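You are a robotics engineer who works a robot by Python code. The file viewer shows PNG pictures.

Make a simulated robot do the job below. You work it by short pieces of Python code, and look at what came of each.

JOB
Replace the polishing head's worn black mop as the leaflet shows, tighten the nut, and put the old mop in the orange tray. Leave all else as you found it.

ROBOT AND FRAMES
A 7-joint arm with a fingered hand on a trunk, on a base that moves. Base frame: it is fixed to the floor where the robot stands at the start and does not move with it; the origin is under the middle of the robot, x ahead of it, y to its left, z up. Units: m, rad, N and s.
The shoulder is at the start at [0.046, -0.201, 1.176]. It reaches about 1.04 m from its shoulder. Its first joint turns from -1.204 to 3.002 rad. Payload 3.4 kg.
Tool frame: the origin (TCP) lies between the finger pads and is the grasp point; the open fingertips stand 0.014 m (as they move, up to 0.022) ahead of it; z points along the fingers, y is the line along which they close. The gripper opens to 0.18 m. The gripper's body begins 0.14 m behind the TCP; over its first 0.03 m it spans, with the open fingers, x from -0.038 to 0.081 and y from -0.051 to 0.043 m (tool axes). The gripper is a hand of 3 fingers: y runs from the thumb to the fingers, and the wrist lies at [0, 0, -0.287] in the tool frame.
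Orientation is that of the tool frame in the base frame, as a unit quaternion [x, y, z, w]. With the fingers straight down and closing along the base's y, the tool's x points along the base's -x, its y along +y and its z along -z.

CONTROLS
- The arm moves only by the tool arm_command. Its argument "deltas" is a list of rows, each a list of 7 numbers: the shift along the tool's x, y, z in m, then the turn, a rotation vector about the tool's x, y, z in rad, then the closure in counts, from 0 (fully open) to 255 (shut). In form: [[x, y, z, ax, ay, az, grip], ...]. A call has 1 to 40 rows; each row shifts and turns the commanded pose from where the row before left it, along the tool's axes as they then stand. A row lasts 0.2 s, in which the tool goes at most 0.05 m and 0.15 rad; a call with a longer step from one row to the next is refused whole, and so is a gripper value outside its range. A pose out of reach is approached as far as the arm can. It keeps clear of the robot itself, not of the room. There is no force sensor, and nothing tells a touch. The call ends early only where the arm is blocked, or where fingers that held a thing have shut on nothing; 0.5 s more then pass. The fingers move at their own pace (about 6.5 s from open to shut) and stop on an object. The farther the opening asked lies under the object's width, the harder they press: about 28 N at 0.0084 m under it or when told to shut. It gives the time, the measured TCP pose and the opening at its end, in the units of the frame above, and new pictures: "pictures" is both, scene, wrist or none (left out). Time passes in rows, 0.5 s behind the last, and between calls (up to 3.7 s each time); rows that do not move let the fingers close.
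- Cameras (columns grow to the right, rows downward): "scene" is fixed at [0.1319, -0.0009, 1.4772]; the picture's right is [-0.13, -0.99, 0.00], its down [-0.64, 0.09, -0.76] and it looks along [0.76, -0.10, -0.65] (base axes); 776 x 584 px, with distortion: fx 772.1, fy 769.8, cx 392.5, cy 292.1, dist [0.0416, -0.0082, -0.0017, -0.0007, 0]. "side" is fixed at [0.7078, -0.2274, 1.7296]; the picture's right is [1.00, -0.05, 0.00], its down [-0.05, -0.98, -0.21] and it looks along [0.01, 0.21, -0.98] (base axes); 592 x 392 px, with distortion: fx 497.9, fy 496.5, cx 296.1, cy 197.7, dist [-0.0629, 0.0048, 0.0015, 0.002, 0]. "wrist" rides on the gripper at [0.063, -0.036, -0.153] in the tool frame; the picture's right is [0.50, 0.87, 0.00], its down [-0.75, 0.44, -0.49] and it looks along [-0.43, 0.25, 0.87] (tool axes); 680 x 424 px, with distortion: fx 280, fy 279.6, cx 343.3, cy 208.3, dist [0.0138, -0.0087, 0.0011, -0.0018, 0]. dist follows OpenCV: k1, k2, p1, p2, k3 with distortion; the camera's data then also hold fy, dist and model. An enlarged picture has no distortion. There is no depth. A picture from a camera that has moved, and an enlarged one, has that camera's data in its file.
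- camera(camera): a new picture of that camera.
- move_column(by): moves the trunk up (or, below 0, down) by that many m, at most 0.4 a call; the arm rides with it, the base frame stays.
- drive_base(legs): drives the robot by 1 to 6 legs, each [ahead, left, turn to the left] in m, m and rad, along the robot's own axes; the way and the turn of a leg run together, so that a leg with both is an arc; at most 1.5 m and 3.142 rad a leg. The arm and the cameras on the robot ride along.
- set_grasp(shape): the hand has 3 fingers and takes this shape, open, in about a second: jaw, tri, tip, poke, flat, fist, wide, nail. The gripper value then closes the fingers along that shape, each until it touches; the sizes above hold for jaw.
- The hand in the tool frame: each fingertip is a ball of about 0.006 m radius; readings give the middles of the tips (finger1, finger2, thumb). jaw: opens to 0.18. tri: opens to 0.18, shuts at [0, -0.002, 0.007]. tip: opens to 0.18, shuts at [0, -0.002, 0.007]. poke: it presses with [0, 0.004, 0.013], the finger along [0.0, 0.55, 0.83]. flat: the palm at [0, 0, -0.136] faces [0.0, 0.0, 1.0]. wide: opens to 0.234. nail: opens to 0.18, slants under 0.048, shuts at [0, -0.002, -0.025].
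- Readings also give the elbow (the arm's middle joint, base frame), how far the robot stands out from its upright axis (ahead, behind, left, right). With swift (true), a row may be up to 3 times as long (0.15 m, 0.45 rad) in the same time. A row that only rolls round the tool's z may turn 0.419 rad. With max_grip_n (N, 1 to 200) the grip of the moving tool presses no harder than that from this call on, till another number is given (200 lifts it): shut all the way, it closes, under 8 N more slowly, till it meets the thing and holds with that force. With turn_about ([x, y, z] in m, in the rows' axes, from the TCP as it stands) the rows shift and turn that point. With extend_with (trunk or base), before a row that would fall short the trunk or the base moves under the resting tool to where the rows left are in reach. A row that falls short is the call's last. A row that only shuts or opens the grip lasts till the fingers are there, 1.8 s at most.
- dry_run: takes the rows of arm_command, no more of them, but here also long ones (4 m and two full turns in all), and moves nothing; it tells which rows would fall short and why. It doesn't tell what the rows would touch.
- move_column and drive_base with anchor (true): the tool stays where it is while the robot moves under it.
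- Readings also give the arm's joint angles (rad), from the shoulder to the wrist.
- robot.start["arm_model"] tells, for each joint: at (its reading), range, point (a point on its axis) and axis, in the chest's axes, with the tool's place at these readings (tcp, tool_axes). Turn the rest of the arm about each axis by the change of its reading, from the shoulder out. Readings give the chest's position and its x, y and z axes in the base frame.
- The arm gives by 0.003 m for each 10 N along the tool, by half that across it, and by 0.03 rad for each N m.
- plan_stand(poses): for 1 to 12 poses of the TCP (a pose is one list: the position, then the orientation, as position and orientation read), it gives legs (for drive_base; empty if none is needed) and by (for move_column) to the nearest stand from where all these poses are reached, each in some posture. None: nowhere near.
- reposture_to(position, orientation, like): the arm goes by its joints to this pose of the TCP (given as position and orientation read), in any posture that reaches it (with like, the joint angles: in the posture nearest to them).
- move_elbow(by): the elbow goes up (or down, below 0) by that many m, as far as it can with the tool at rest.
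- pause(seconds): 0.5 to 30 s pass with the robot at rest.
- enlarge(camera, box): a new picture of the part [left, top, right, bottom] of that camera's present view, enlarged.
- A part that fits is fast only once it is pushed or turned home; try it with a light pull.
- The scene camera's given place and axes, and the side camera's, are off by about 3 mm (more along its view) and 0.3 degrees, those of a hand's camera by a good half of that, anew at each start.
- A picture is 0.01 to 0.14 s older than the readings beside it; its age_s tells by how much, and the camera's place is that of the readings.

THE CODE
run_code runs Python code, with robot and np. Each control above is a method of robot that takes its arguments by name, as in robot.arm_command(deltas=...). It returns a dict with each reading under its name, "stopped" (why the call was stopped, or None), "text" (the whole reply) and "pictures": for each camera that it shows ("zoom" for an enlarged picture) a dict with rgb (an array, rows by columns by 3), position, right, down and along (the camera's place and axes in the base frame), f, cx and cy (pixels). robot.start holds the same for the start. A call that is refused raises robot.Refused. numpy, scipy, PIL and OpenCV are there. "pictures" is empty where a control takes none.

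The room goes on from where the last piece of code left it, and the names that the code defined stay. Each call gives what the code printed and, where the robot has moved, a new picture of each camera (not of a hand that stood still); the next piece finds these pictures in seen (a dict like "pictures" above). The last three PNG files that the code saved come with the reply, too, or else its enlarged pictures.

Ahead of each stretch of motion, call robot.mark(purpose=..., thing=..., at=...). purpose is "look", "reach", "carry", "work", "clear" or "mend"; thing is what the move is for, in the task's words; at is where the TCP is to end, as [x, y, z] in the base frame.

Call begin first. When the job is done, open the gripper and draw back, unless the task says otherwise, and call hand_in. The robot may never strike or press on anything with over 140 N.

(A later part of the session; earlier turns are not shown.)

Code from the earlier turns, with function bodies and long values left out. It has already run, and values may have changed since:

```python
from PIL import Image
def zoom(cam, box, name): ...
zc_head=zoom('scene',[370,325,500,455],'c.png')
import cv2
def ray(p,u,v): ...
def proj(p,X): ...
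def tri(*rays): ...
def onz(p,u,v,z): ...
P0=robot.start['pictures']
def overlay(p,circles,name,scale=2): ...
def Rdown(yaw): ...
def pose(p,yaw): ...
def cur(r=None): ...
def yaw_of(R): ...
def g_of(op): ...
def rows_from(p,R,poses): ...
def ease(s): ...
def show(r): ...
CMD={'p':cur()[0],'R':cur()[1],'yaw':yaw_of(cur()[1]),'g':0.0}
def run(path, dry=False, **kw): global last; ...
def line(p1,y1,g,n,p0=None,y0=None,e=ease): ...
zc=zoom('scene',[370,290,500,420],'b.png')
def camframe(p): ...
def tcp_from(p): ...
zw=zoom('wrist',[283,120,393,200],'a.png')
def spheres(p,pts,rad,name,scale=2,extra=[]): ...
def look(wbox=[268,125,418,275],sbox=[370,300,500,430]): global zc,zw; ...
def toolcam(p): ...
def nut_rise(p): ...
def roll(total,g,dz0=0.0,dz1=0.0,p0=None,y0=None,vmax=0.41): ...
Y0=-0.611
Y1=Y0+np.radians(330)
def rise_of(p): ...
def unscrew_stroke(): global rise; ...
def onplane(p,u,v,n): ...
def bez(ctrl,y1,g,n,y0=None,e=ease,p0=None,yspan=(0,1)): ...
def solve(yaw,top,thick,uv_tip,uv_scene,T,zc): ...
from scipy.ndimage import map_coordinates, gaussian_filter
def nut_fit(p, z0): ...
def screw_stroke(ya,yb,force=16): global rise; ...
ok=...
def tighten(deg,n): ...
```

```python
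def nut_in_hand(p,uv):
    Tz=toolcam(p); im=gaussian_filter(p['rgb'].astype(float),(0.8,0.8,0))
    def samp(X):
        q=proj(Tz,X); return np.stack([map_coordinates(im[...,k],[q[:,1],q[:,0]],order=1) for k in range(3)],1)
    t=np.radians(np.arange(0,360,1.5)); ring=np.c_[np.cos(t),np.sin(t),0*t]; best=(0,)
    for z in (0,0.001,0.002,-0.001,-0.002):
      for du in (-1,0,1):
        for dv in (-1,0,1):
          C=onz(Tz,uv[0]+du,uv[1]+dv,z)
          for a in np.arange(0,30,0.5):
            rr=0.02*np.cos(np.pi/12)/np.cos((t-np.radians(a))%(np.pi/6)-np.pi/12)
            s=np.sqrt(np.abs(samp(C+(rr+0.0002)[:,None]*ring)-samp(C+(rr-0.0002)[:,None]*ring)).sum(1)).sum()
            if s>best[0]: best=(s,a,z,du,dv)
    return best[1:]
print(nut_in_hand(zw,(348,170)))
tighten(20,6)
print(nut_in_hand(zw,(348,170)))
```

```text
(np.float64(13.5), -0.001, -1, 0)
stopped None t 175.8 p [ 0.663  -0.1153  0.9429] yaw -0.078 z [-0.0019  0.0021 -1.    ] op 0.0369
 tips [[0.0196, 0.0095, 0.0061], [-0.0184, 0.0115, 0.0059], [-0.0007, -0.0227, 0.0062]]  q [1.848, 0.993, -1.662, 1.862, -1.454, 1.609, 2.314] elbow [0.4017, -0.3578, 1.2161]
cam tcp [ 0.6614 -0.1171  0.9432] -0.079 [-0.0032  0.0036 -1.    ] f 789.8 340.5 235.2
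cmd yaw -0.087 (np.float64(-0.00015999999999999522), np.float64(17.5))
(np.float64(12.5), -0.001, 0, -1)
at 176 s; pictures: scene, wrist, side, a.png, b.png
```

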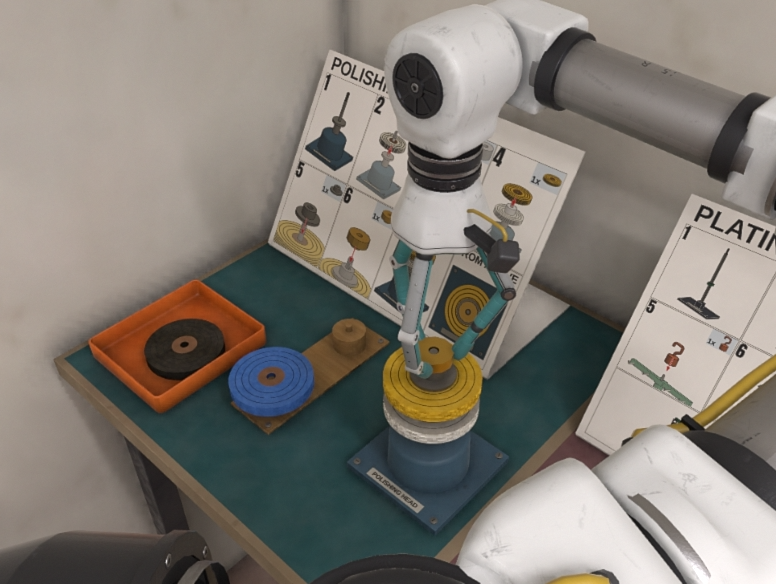

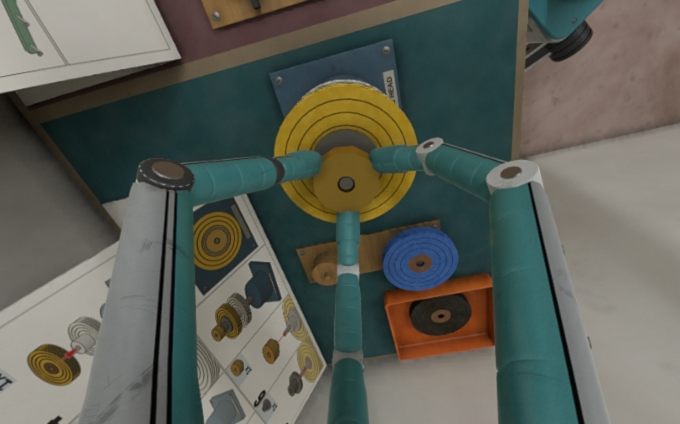

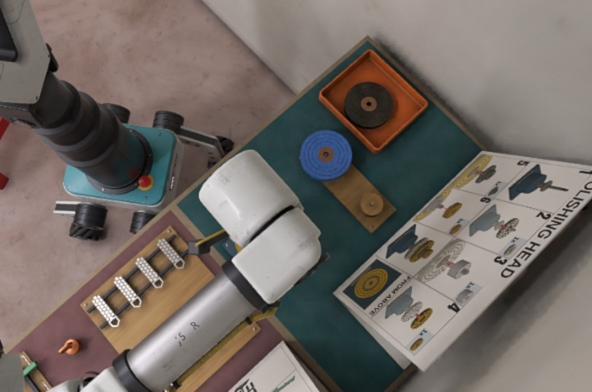

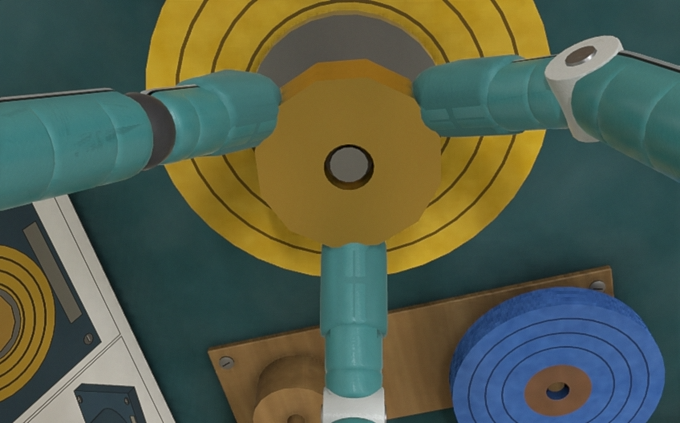

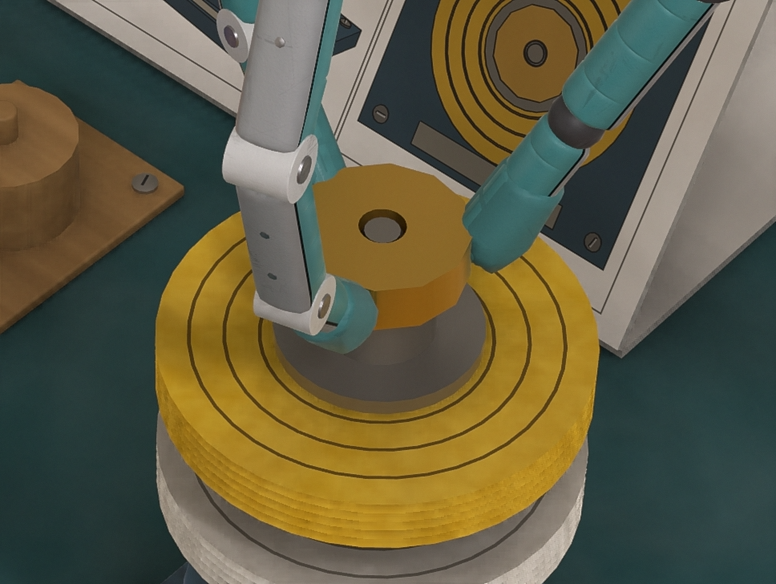

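```python
tighten(16,5)
print(nut_in_hand(zw,(348,167)))
```

```text
stopped None t 177.2 p [ 0.663  -0.1153  0.9418] yaw -0.350 z [ 0.0007  0.0039 -1.    ] op 0.0369
 tips [[0.0215, 0.0103, 0.0059], [-0.0181, 0.0136, 0.0057], [-0.0007, -0.0227, 0.0062]]  q [1.847, 0.997, -1.658, 1.866, -1.457, 1.606, 2.587] elbow [0.4027, -0.3542, 1.215]
cam tcp [ 0.6628 -0.1162  0.943 ] -0.350 [ 0.004   0.0046 -1.    ] f 789.8 340.5 235.2
cmd yaw -0.367 (np.float64(-0.00019999999999999532), np.float64(1.75))
(np.float64(9.0), -0.001, 1, -1)
at 177 s; pictures: scene, wrist, side, a.png, b.png
```

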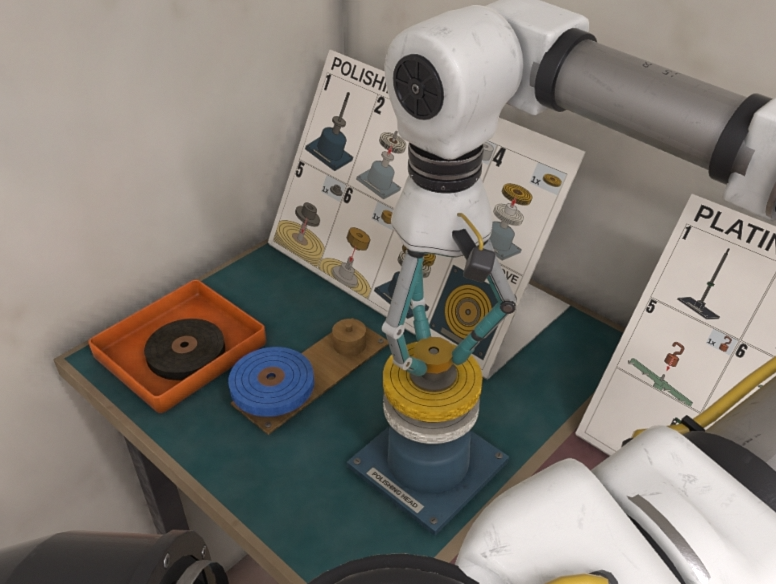

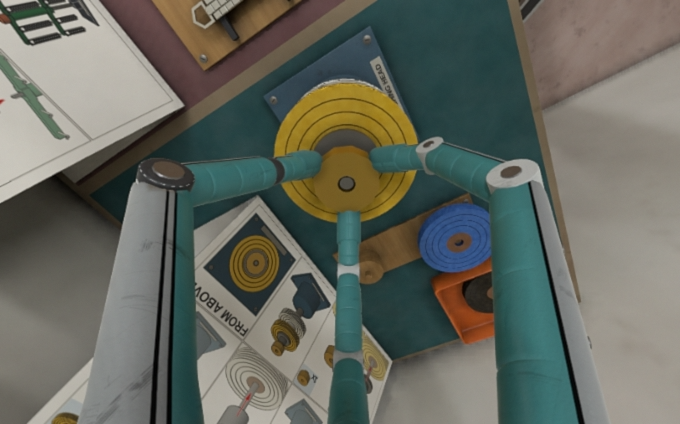

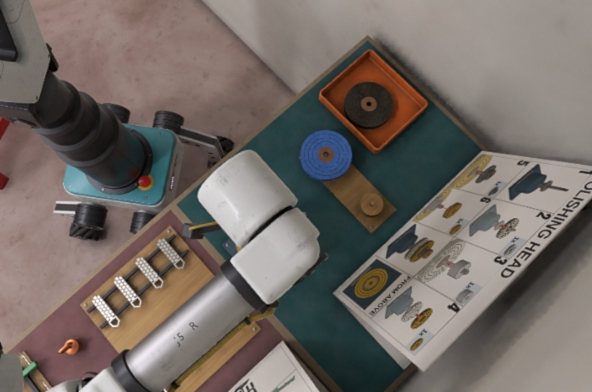

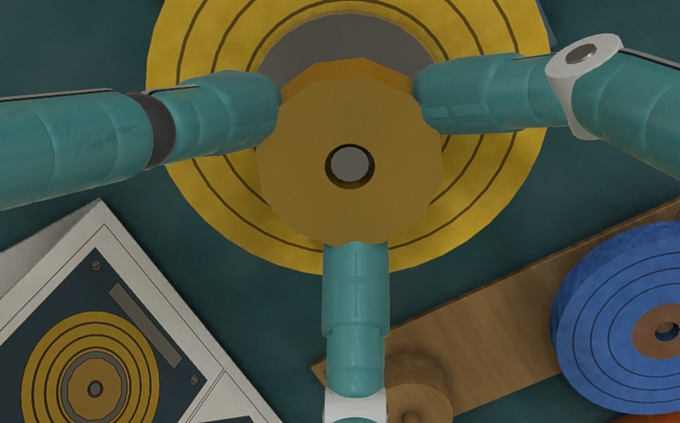

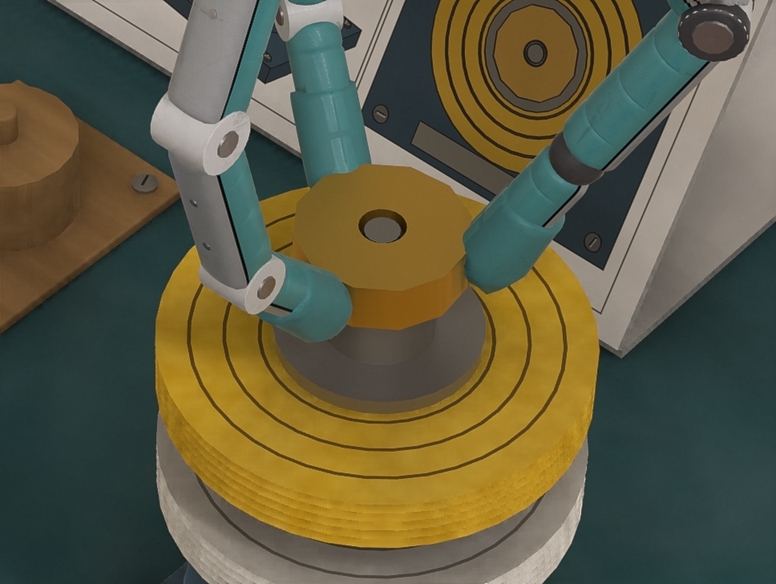

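```python
tighten(14,5)
print(nut_in_hand(zw,(350,165)))
```

```text
stopped None t 179.1 p [ 0.6626 -0.1152  0.9418] yaw -0.590 z [ 0.0012  0.0038 -1.    ] op 0.0366
 tips [[0.0204, 0.0101, 0.0061], [-0.0181, 0.0136, 0.0057], [-0.0007, -0.0227, 0.0062]]  q [1.845, 0.998, -1.656, 1.868, -1.457, 1.609, 2.827] elbow [0.4027, -0.3542, 1.215]
cam tcp [ 0.661  -0.1164  0.9424] -0.590 [ 0.0015  0.005  -1.    ] f 789.8 340.5 235.2
cmd yaw -0.611 (np.float64(-0.00023999999999999543), np.float64(19.75))
(np.float64(8.0), 0, -1, 1)
at 179 s; pictures: scene, wrist, side, a.png, b.png
```

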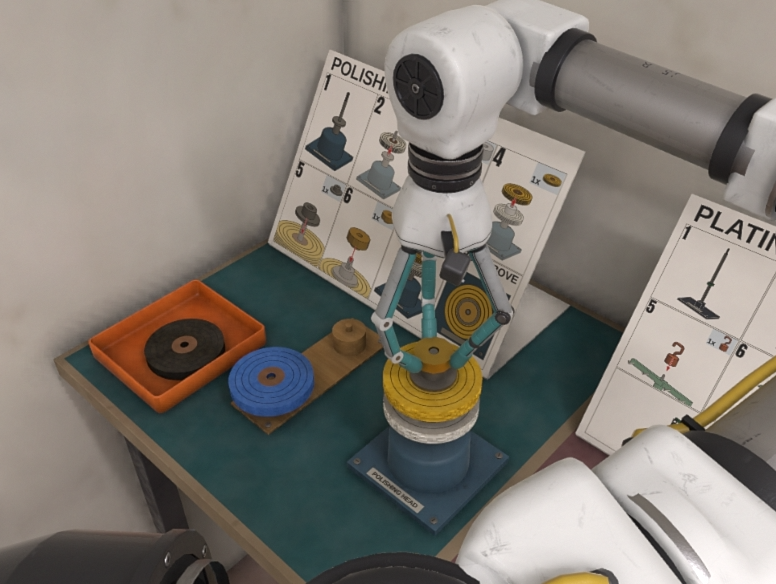

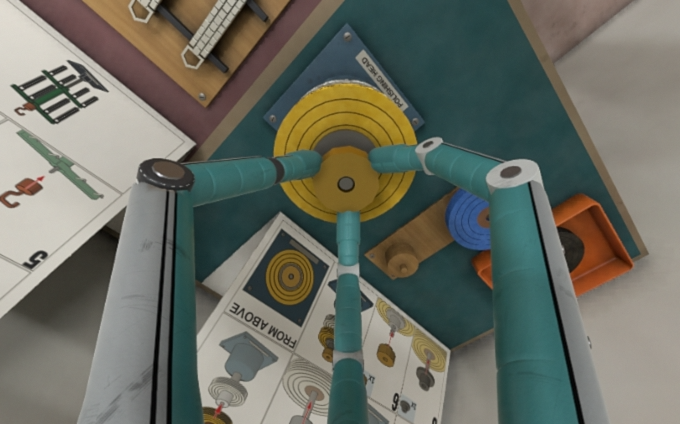

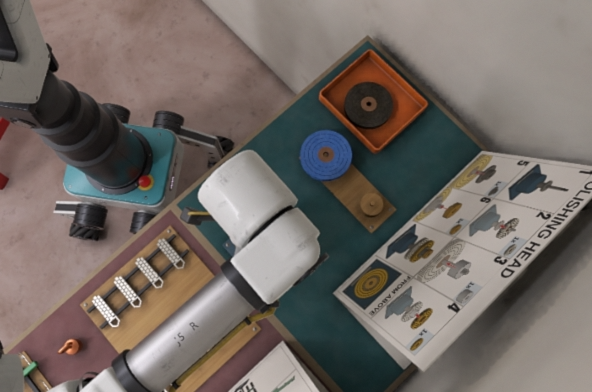

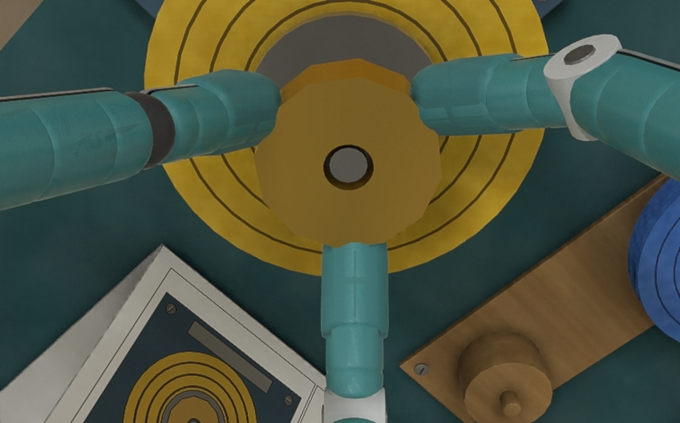

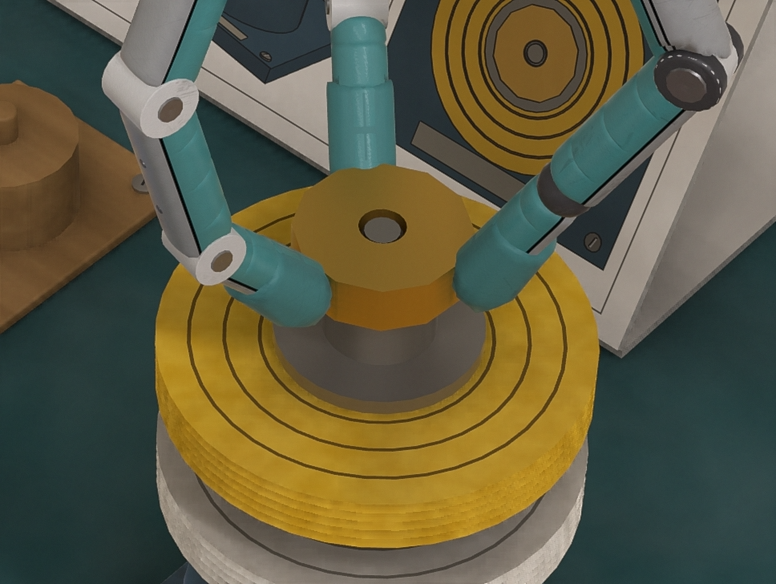

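```python
p=CMD['p'].copy(); y=CMD['yaw']
end=[0.62,-0.12,1.08]
robot.mark(purpose='clear',thing='nut',at=end)
path=[(p,y,g_of(0.056))]
path+=bez([[p[0],p[1],1.0],[p[0],p[1],1.04],end],y+0.1,0,9)
r=run(path)
look(); print(nut_fit(zc,0))
zoom('scene',[70,250,540,560],'a.png')
zs=zoom('scene',[370,325,500,455],'b.png')
now=robot.camera(camera='scene')['pictures']['scene']
d=np.abs(now['rgb'].astype(int)-P0['scene']['rgb'].astype(int)).clip(0,85)*3
Image.fromarray(d.astype(np.uint8)).save('c.png')
```

```text
stopped None t 182.4 p [ 0.6213 -0.1209  1.078 ] yaw -0.509 z [-0.0024 -0.0014 -1.    ] op 0.1801
 tips [[0.0831, 0.0495, 0.0067], [-0.0841, 0.0482, 0.0067], [0.0007, -0.0965, 0.0062]]  q [2.028, 1.018, -1.534, 1.864, -1.278, 1.852, 2.772] elbow [0.3801, -0.3571, 1.2654]
cam tcp [ 0.621  -0.1214  1.0795] -0.510 [ 0.0015  0.0011 -1.    ] f 789.8 340.5 235.2
(np.float64(-3.99999999999949e-05), np.float64(20.75))
a.png {'position': array([ 0.1319, -0.0009,  1.4772]), 'right': array([-0.1336, -0.991 ,  0.    ]), 'down': array([-0.64  ,  0.0862, -0.7635]), 'along': array([ 0.7567, -0.102 , -0.6458]), 'f': 1282.6, 'cx': 531.3, 'cy': 104.4, 'age_s': 0.034, 'rgb': (584, 776, 3)}
b.png {'position': array([ 0.1319, -0.0009,  1.4772]), 'right': array([-0.1336, -0.991 ,  0.    ]), 'down': array([-0.64  ,  0.0862, -0.7635]), 'along': array([ 0.7567, -0.102 , -0.6458]), 'f': 3459.9, 'cx': 197.6, 'cy': -148.0, 'age_s': 0.034, 'rgb': (584, 776, 3)}
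at 182 s; pictures: scene, wrist, side, a.png, b.png, c.png
```

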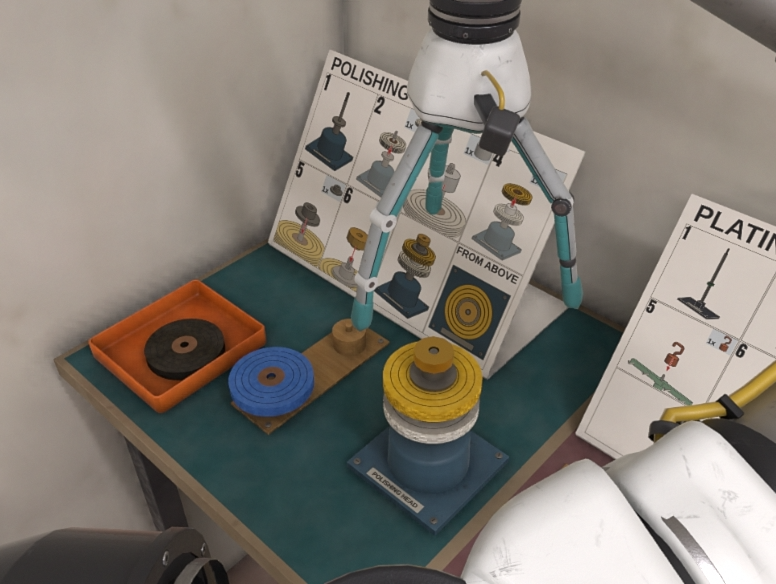

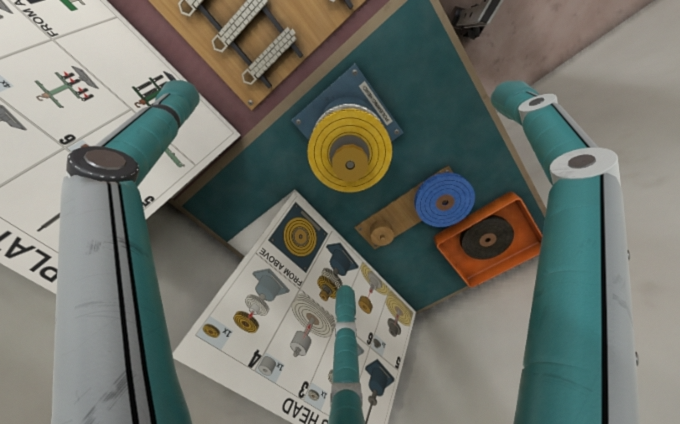

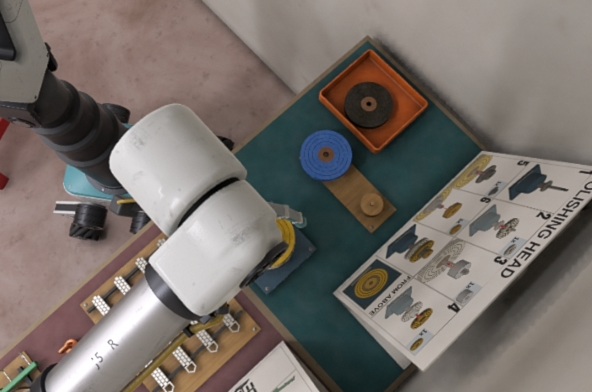

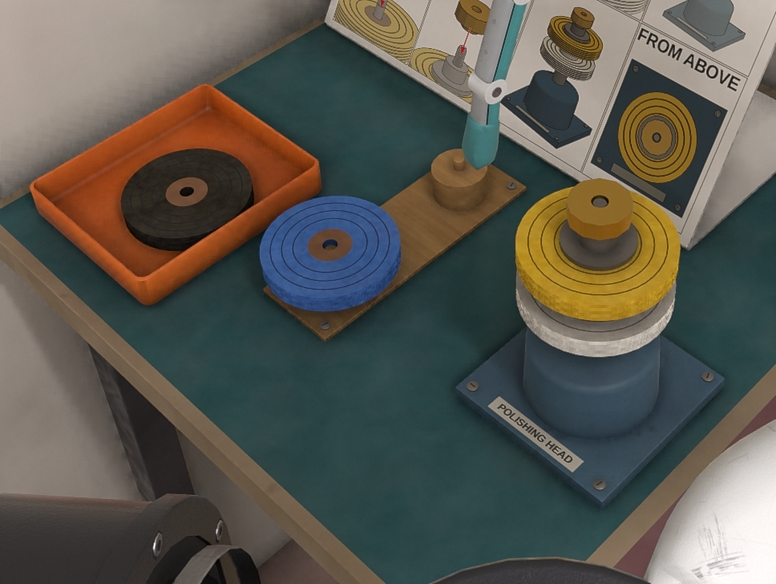

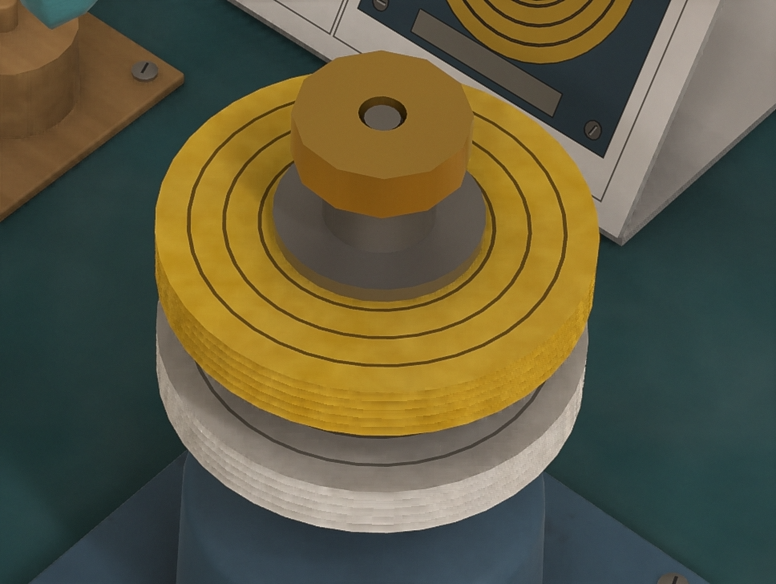

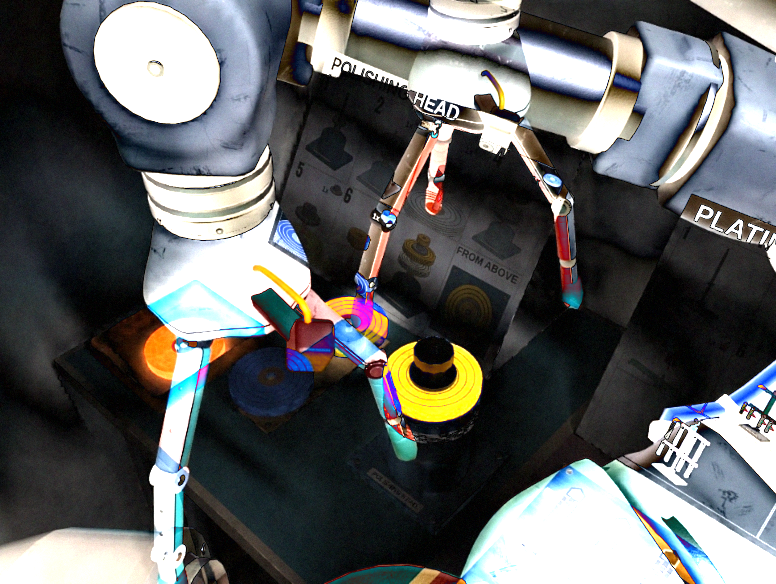

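```python
def crop(p,v0):
    return cv2.resize(np.ascontiguousarray(p['rgb'][v0:v0+56,350:415]),None,fx=8,fy=8,interpolation=cv2.INTER_CUBIC)
Image.fromarray(np.hstack([crop(zc_head,86),crop(zs,86)])).save('a.png')
for nm,pp in (('start',zc_head),('end',zs)):
    col=pp['rgb'][90:136,379:387].astype(float).mean(1)
    print(nm,nut_fit(pp,0)); print(np.round(col[:,0]).astype(int))
Image.fromarray(np.vstack([cv2.resize(np.ascontiguousarray(pp['rgb'][400:545,280:600]),None,fx=3,fy=3,interpolation=cv2.INTER_CUBIC) for pp in (zc_head,zs)])).save('b.png')
zz=zoom('wrist',[325,140,375,180],'c.png')
```

```text
start (np.float64(6.000000000000536e-05), np.float64(9.75))
[145 145 147 146 146 148 101  81  86  83  80  78  76  72  73  97 101  99  99  99  98  98  98  98  99  99  98  99  98  99  99  99  99  99  99  99  99
  99 101 106 132 145 146 147 148 147]
end (np.float64(-3.99999999999949e-05), np.float64(20.75))
[140 139 139 140 139 144 110  78  78  77  76  76  76  73  72  94  98  95  94  94  95  95  94  94  94  94  94  95  94  95  94  94  94  94  95  94  95
  95  95  97 114 136 138 139 139 140]
c.png {'position': array([ 0.5499, -0.1212,  1.2321]), 'right': array([-0.0133,  0.9999, -0.0006]), 'down': array([0.8703, 0.0118, 0.4924]), 'along': array([ 0.4924,  0.006 , -0.8703]), 'f': 2955.0, 'cx': 268.9, 'cy': 722.3, 'age_s': 0.036, 'rgb': (423, 680, 3)}
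at 182 s; pictures: a.png, b.png, c.png
```

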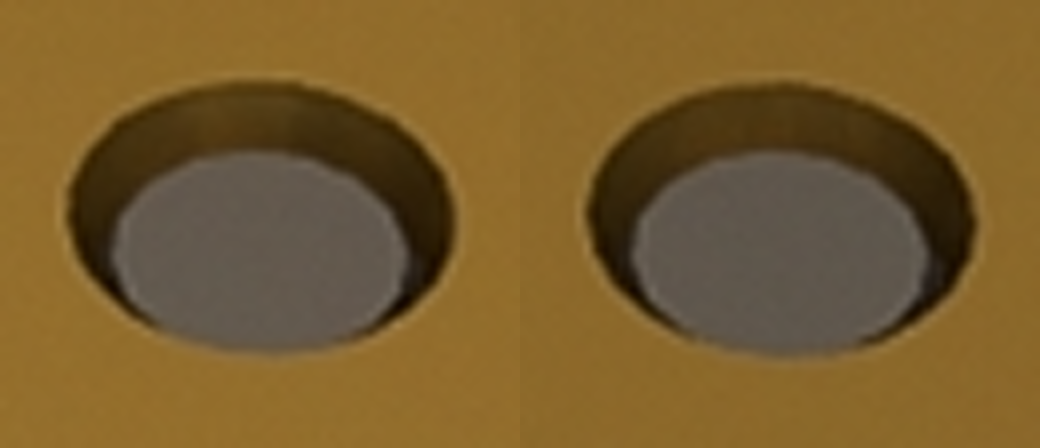

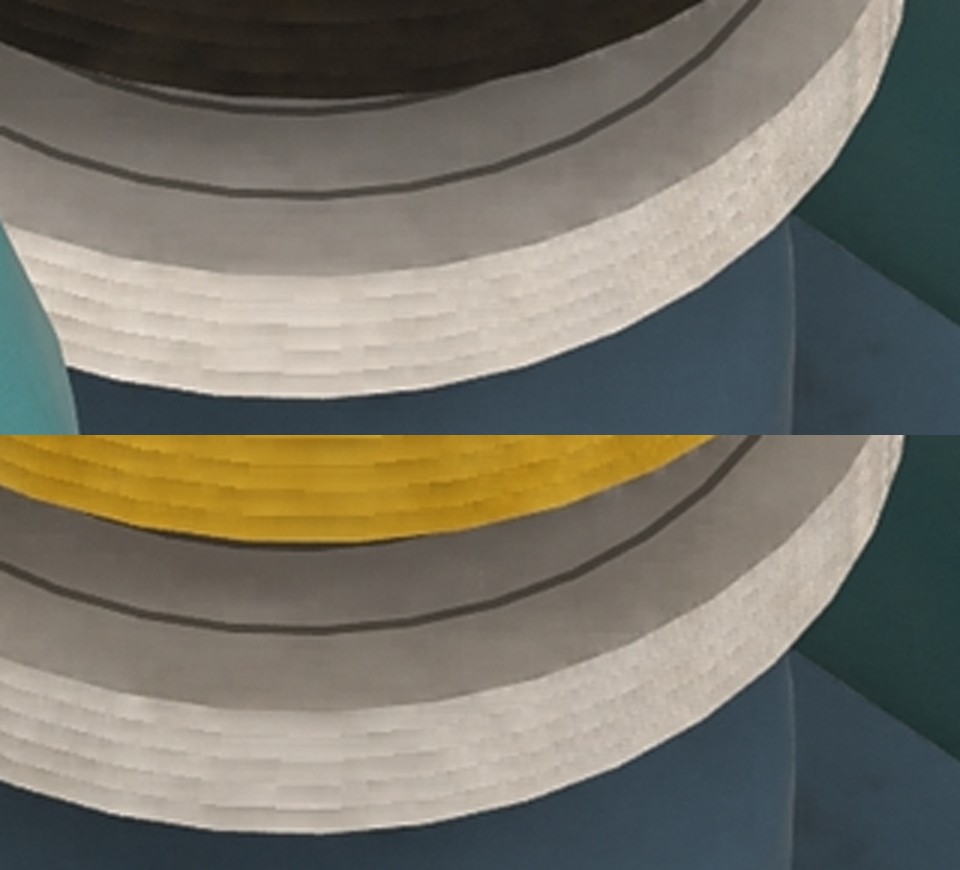

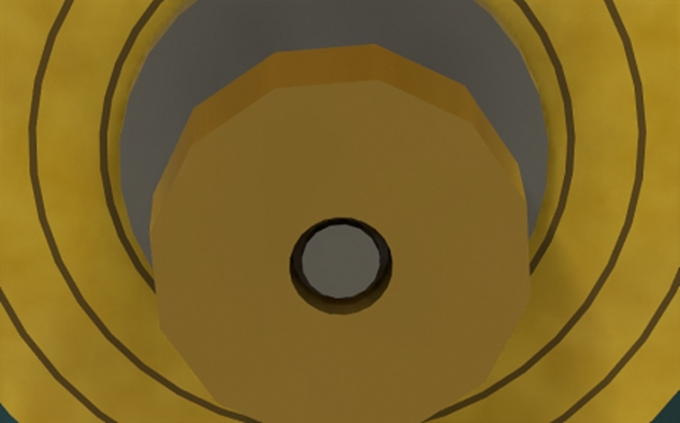

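```python
r=robot.pause(seconds=2)
zs2=zoom('scene',[370,325,500,455],'a.png')
print(nut_fit(zs,0),nut_fit(zs2,0))
```

```text
a.png {'position': array([ 0.1319, -0.0009,  1.4772]), 'right': array([-0.1336, -0.991 ,  0.    ]), 'down': array([-0.64  ,  0.0862, -0.7635]), 'along': array([ 0.7567, -0.102 , -0.6458]), 'f': 3459.9, 'cx': 197.6, 'cy': -148.0, 'age_s': 0.03, 'rgb': (584, 776, 3)}
(np.float64(-3.99999999999949e-05), np.float64(20.75)) (np.float64(-3.99999999999949e-05), np.float64(20.75))
at 184 s; pictures: scene, wrist, side, a.png
```

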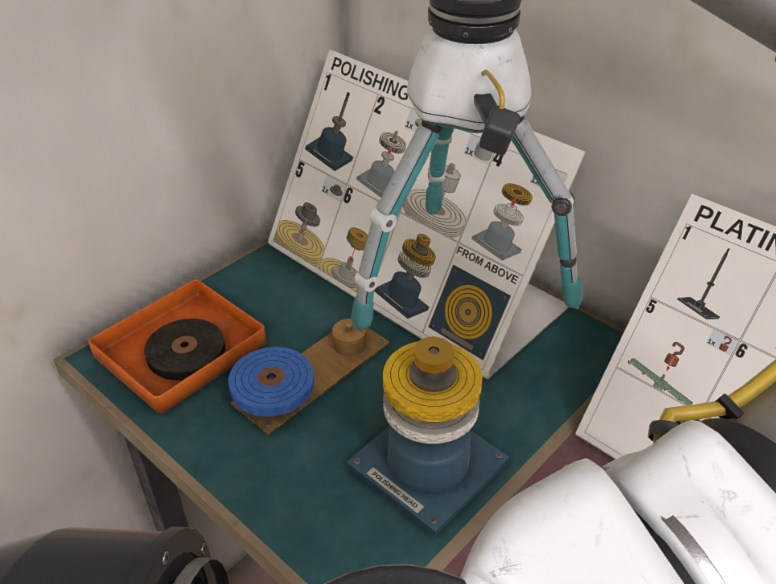

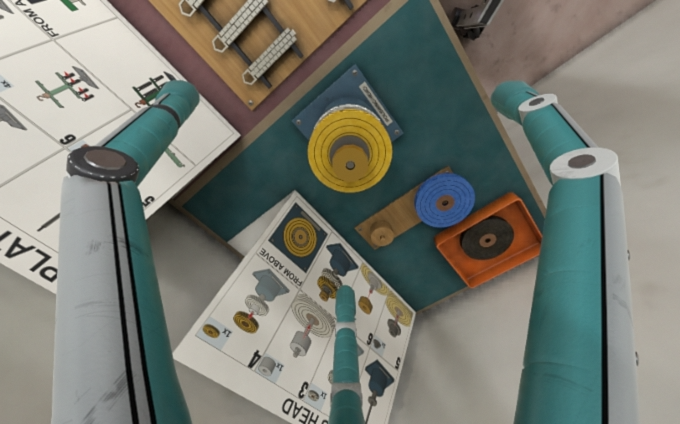

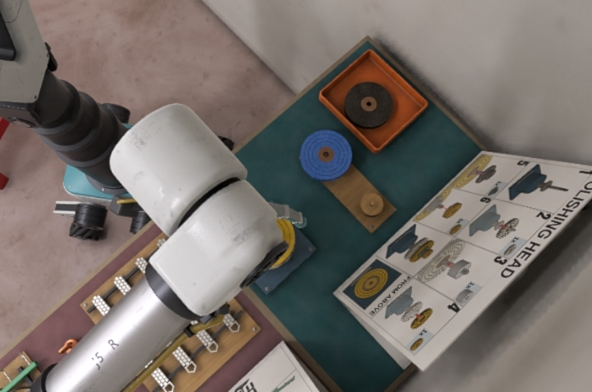

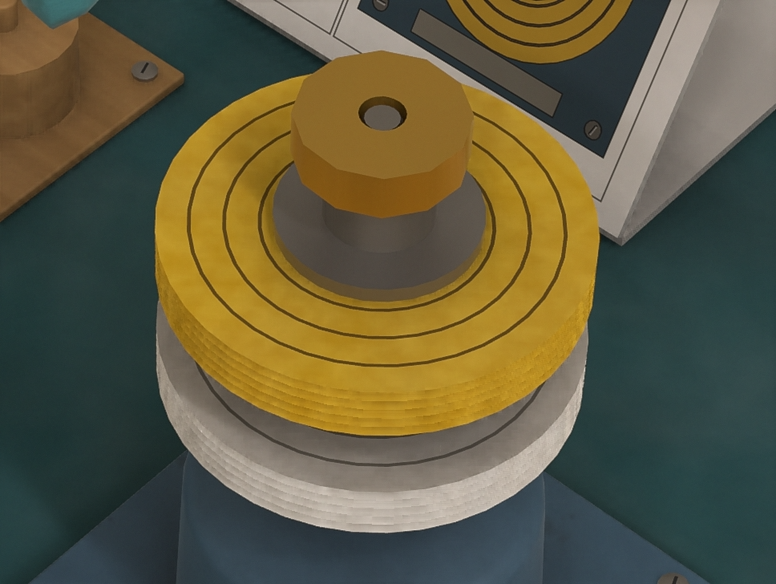

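Request:
hand_in()

```text
Handed in.
```

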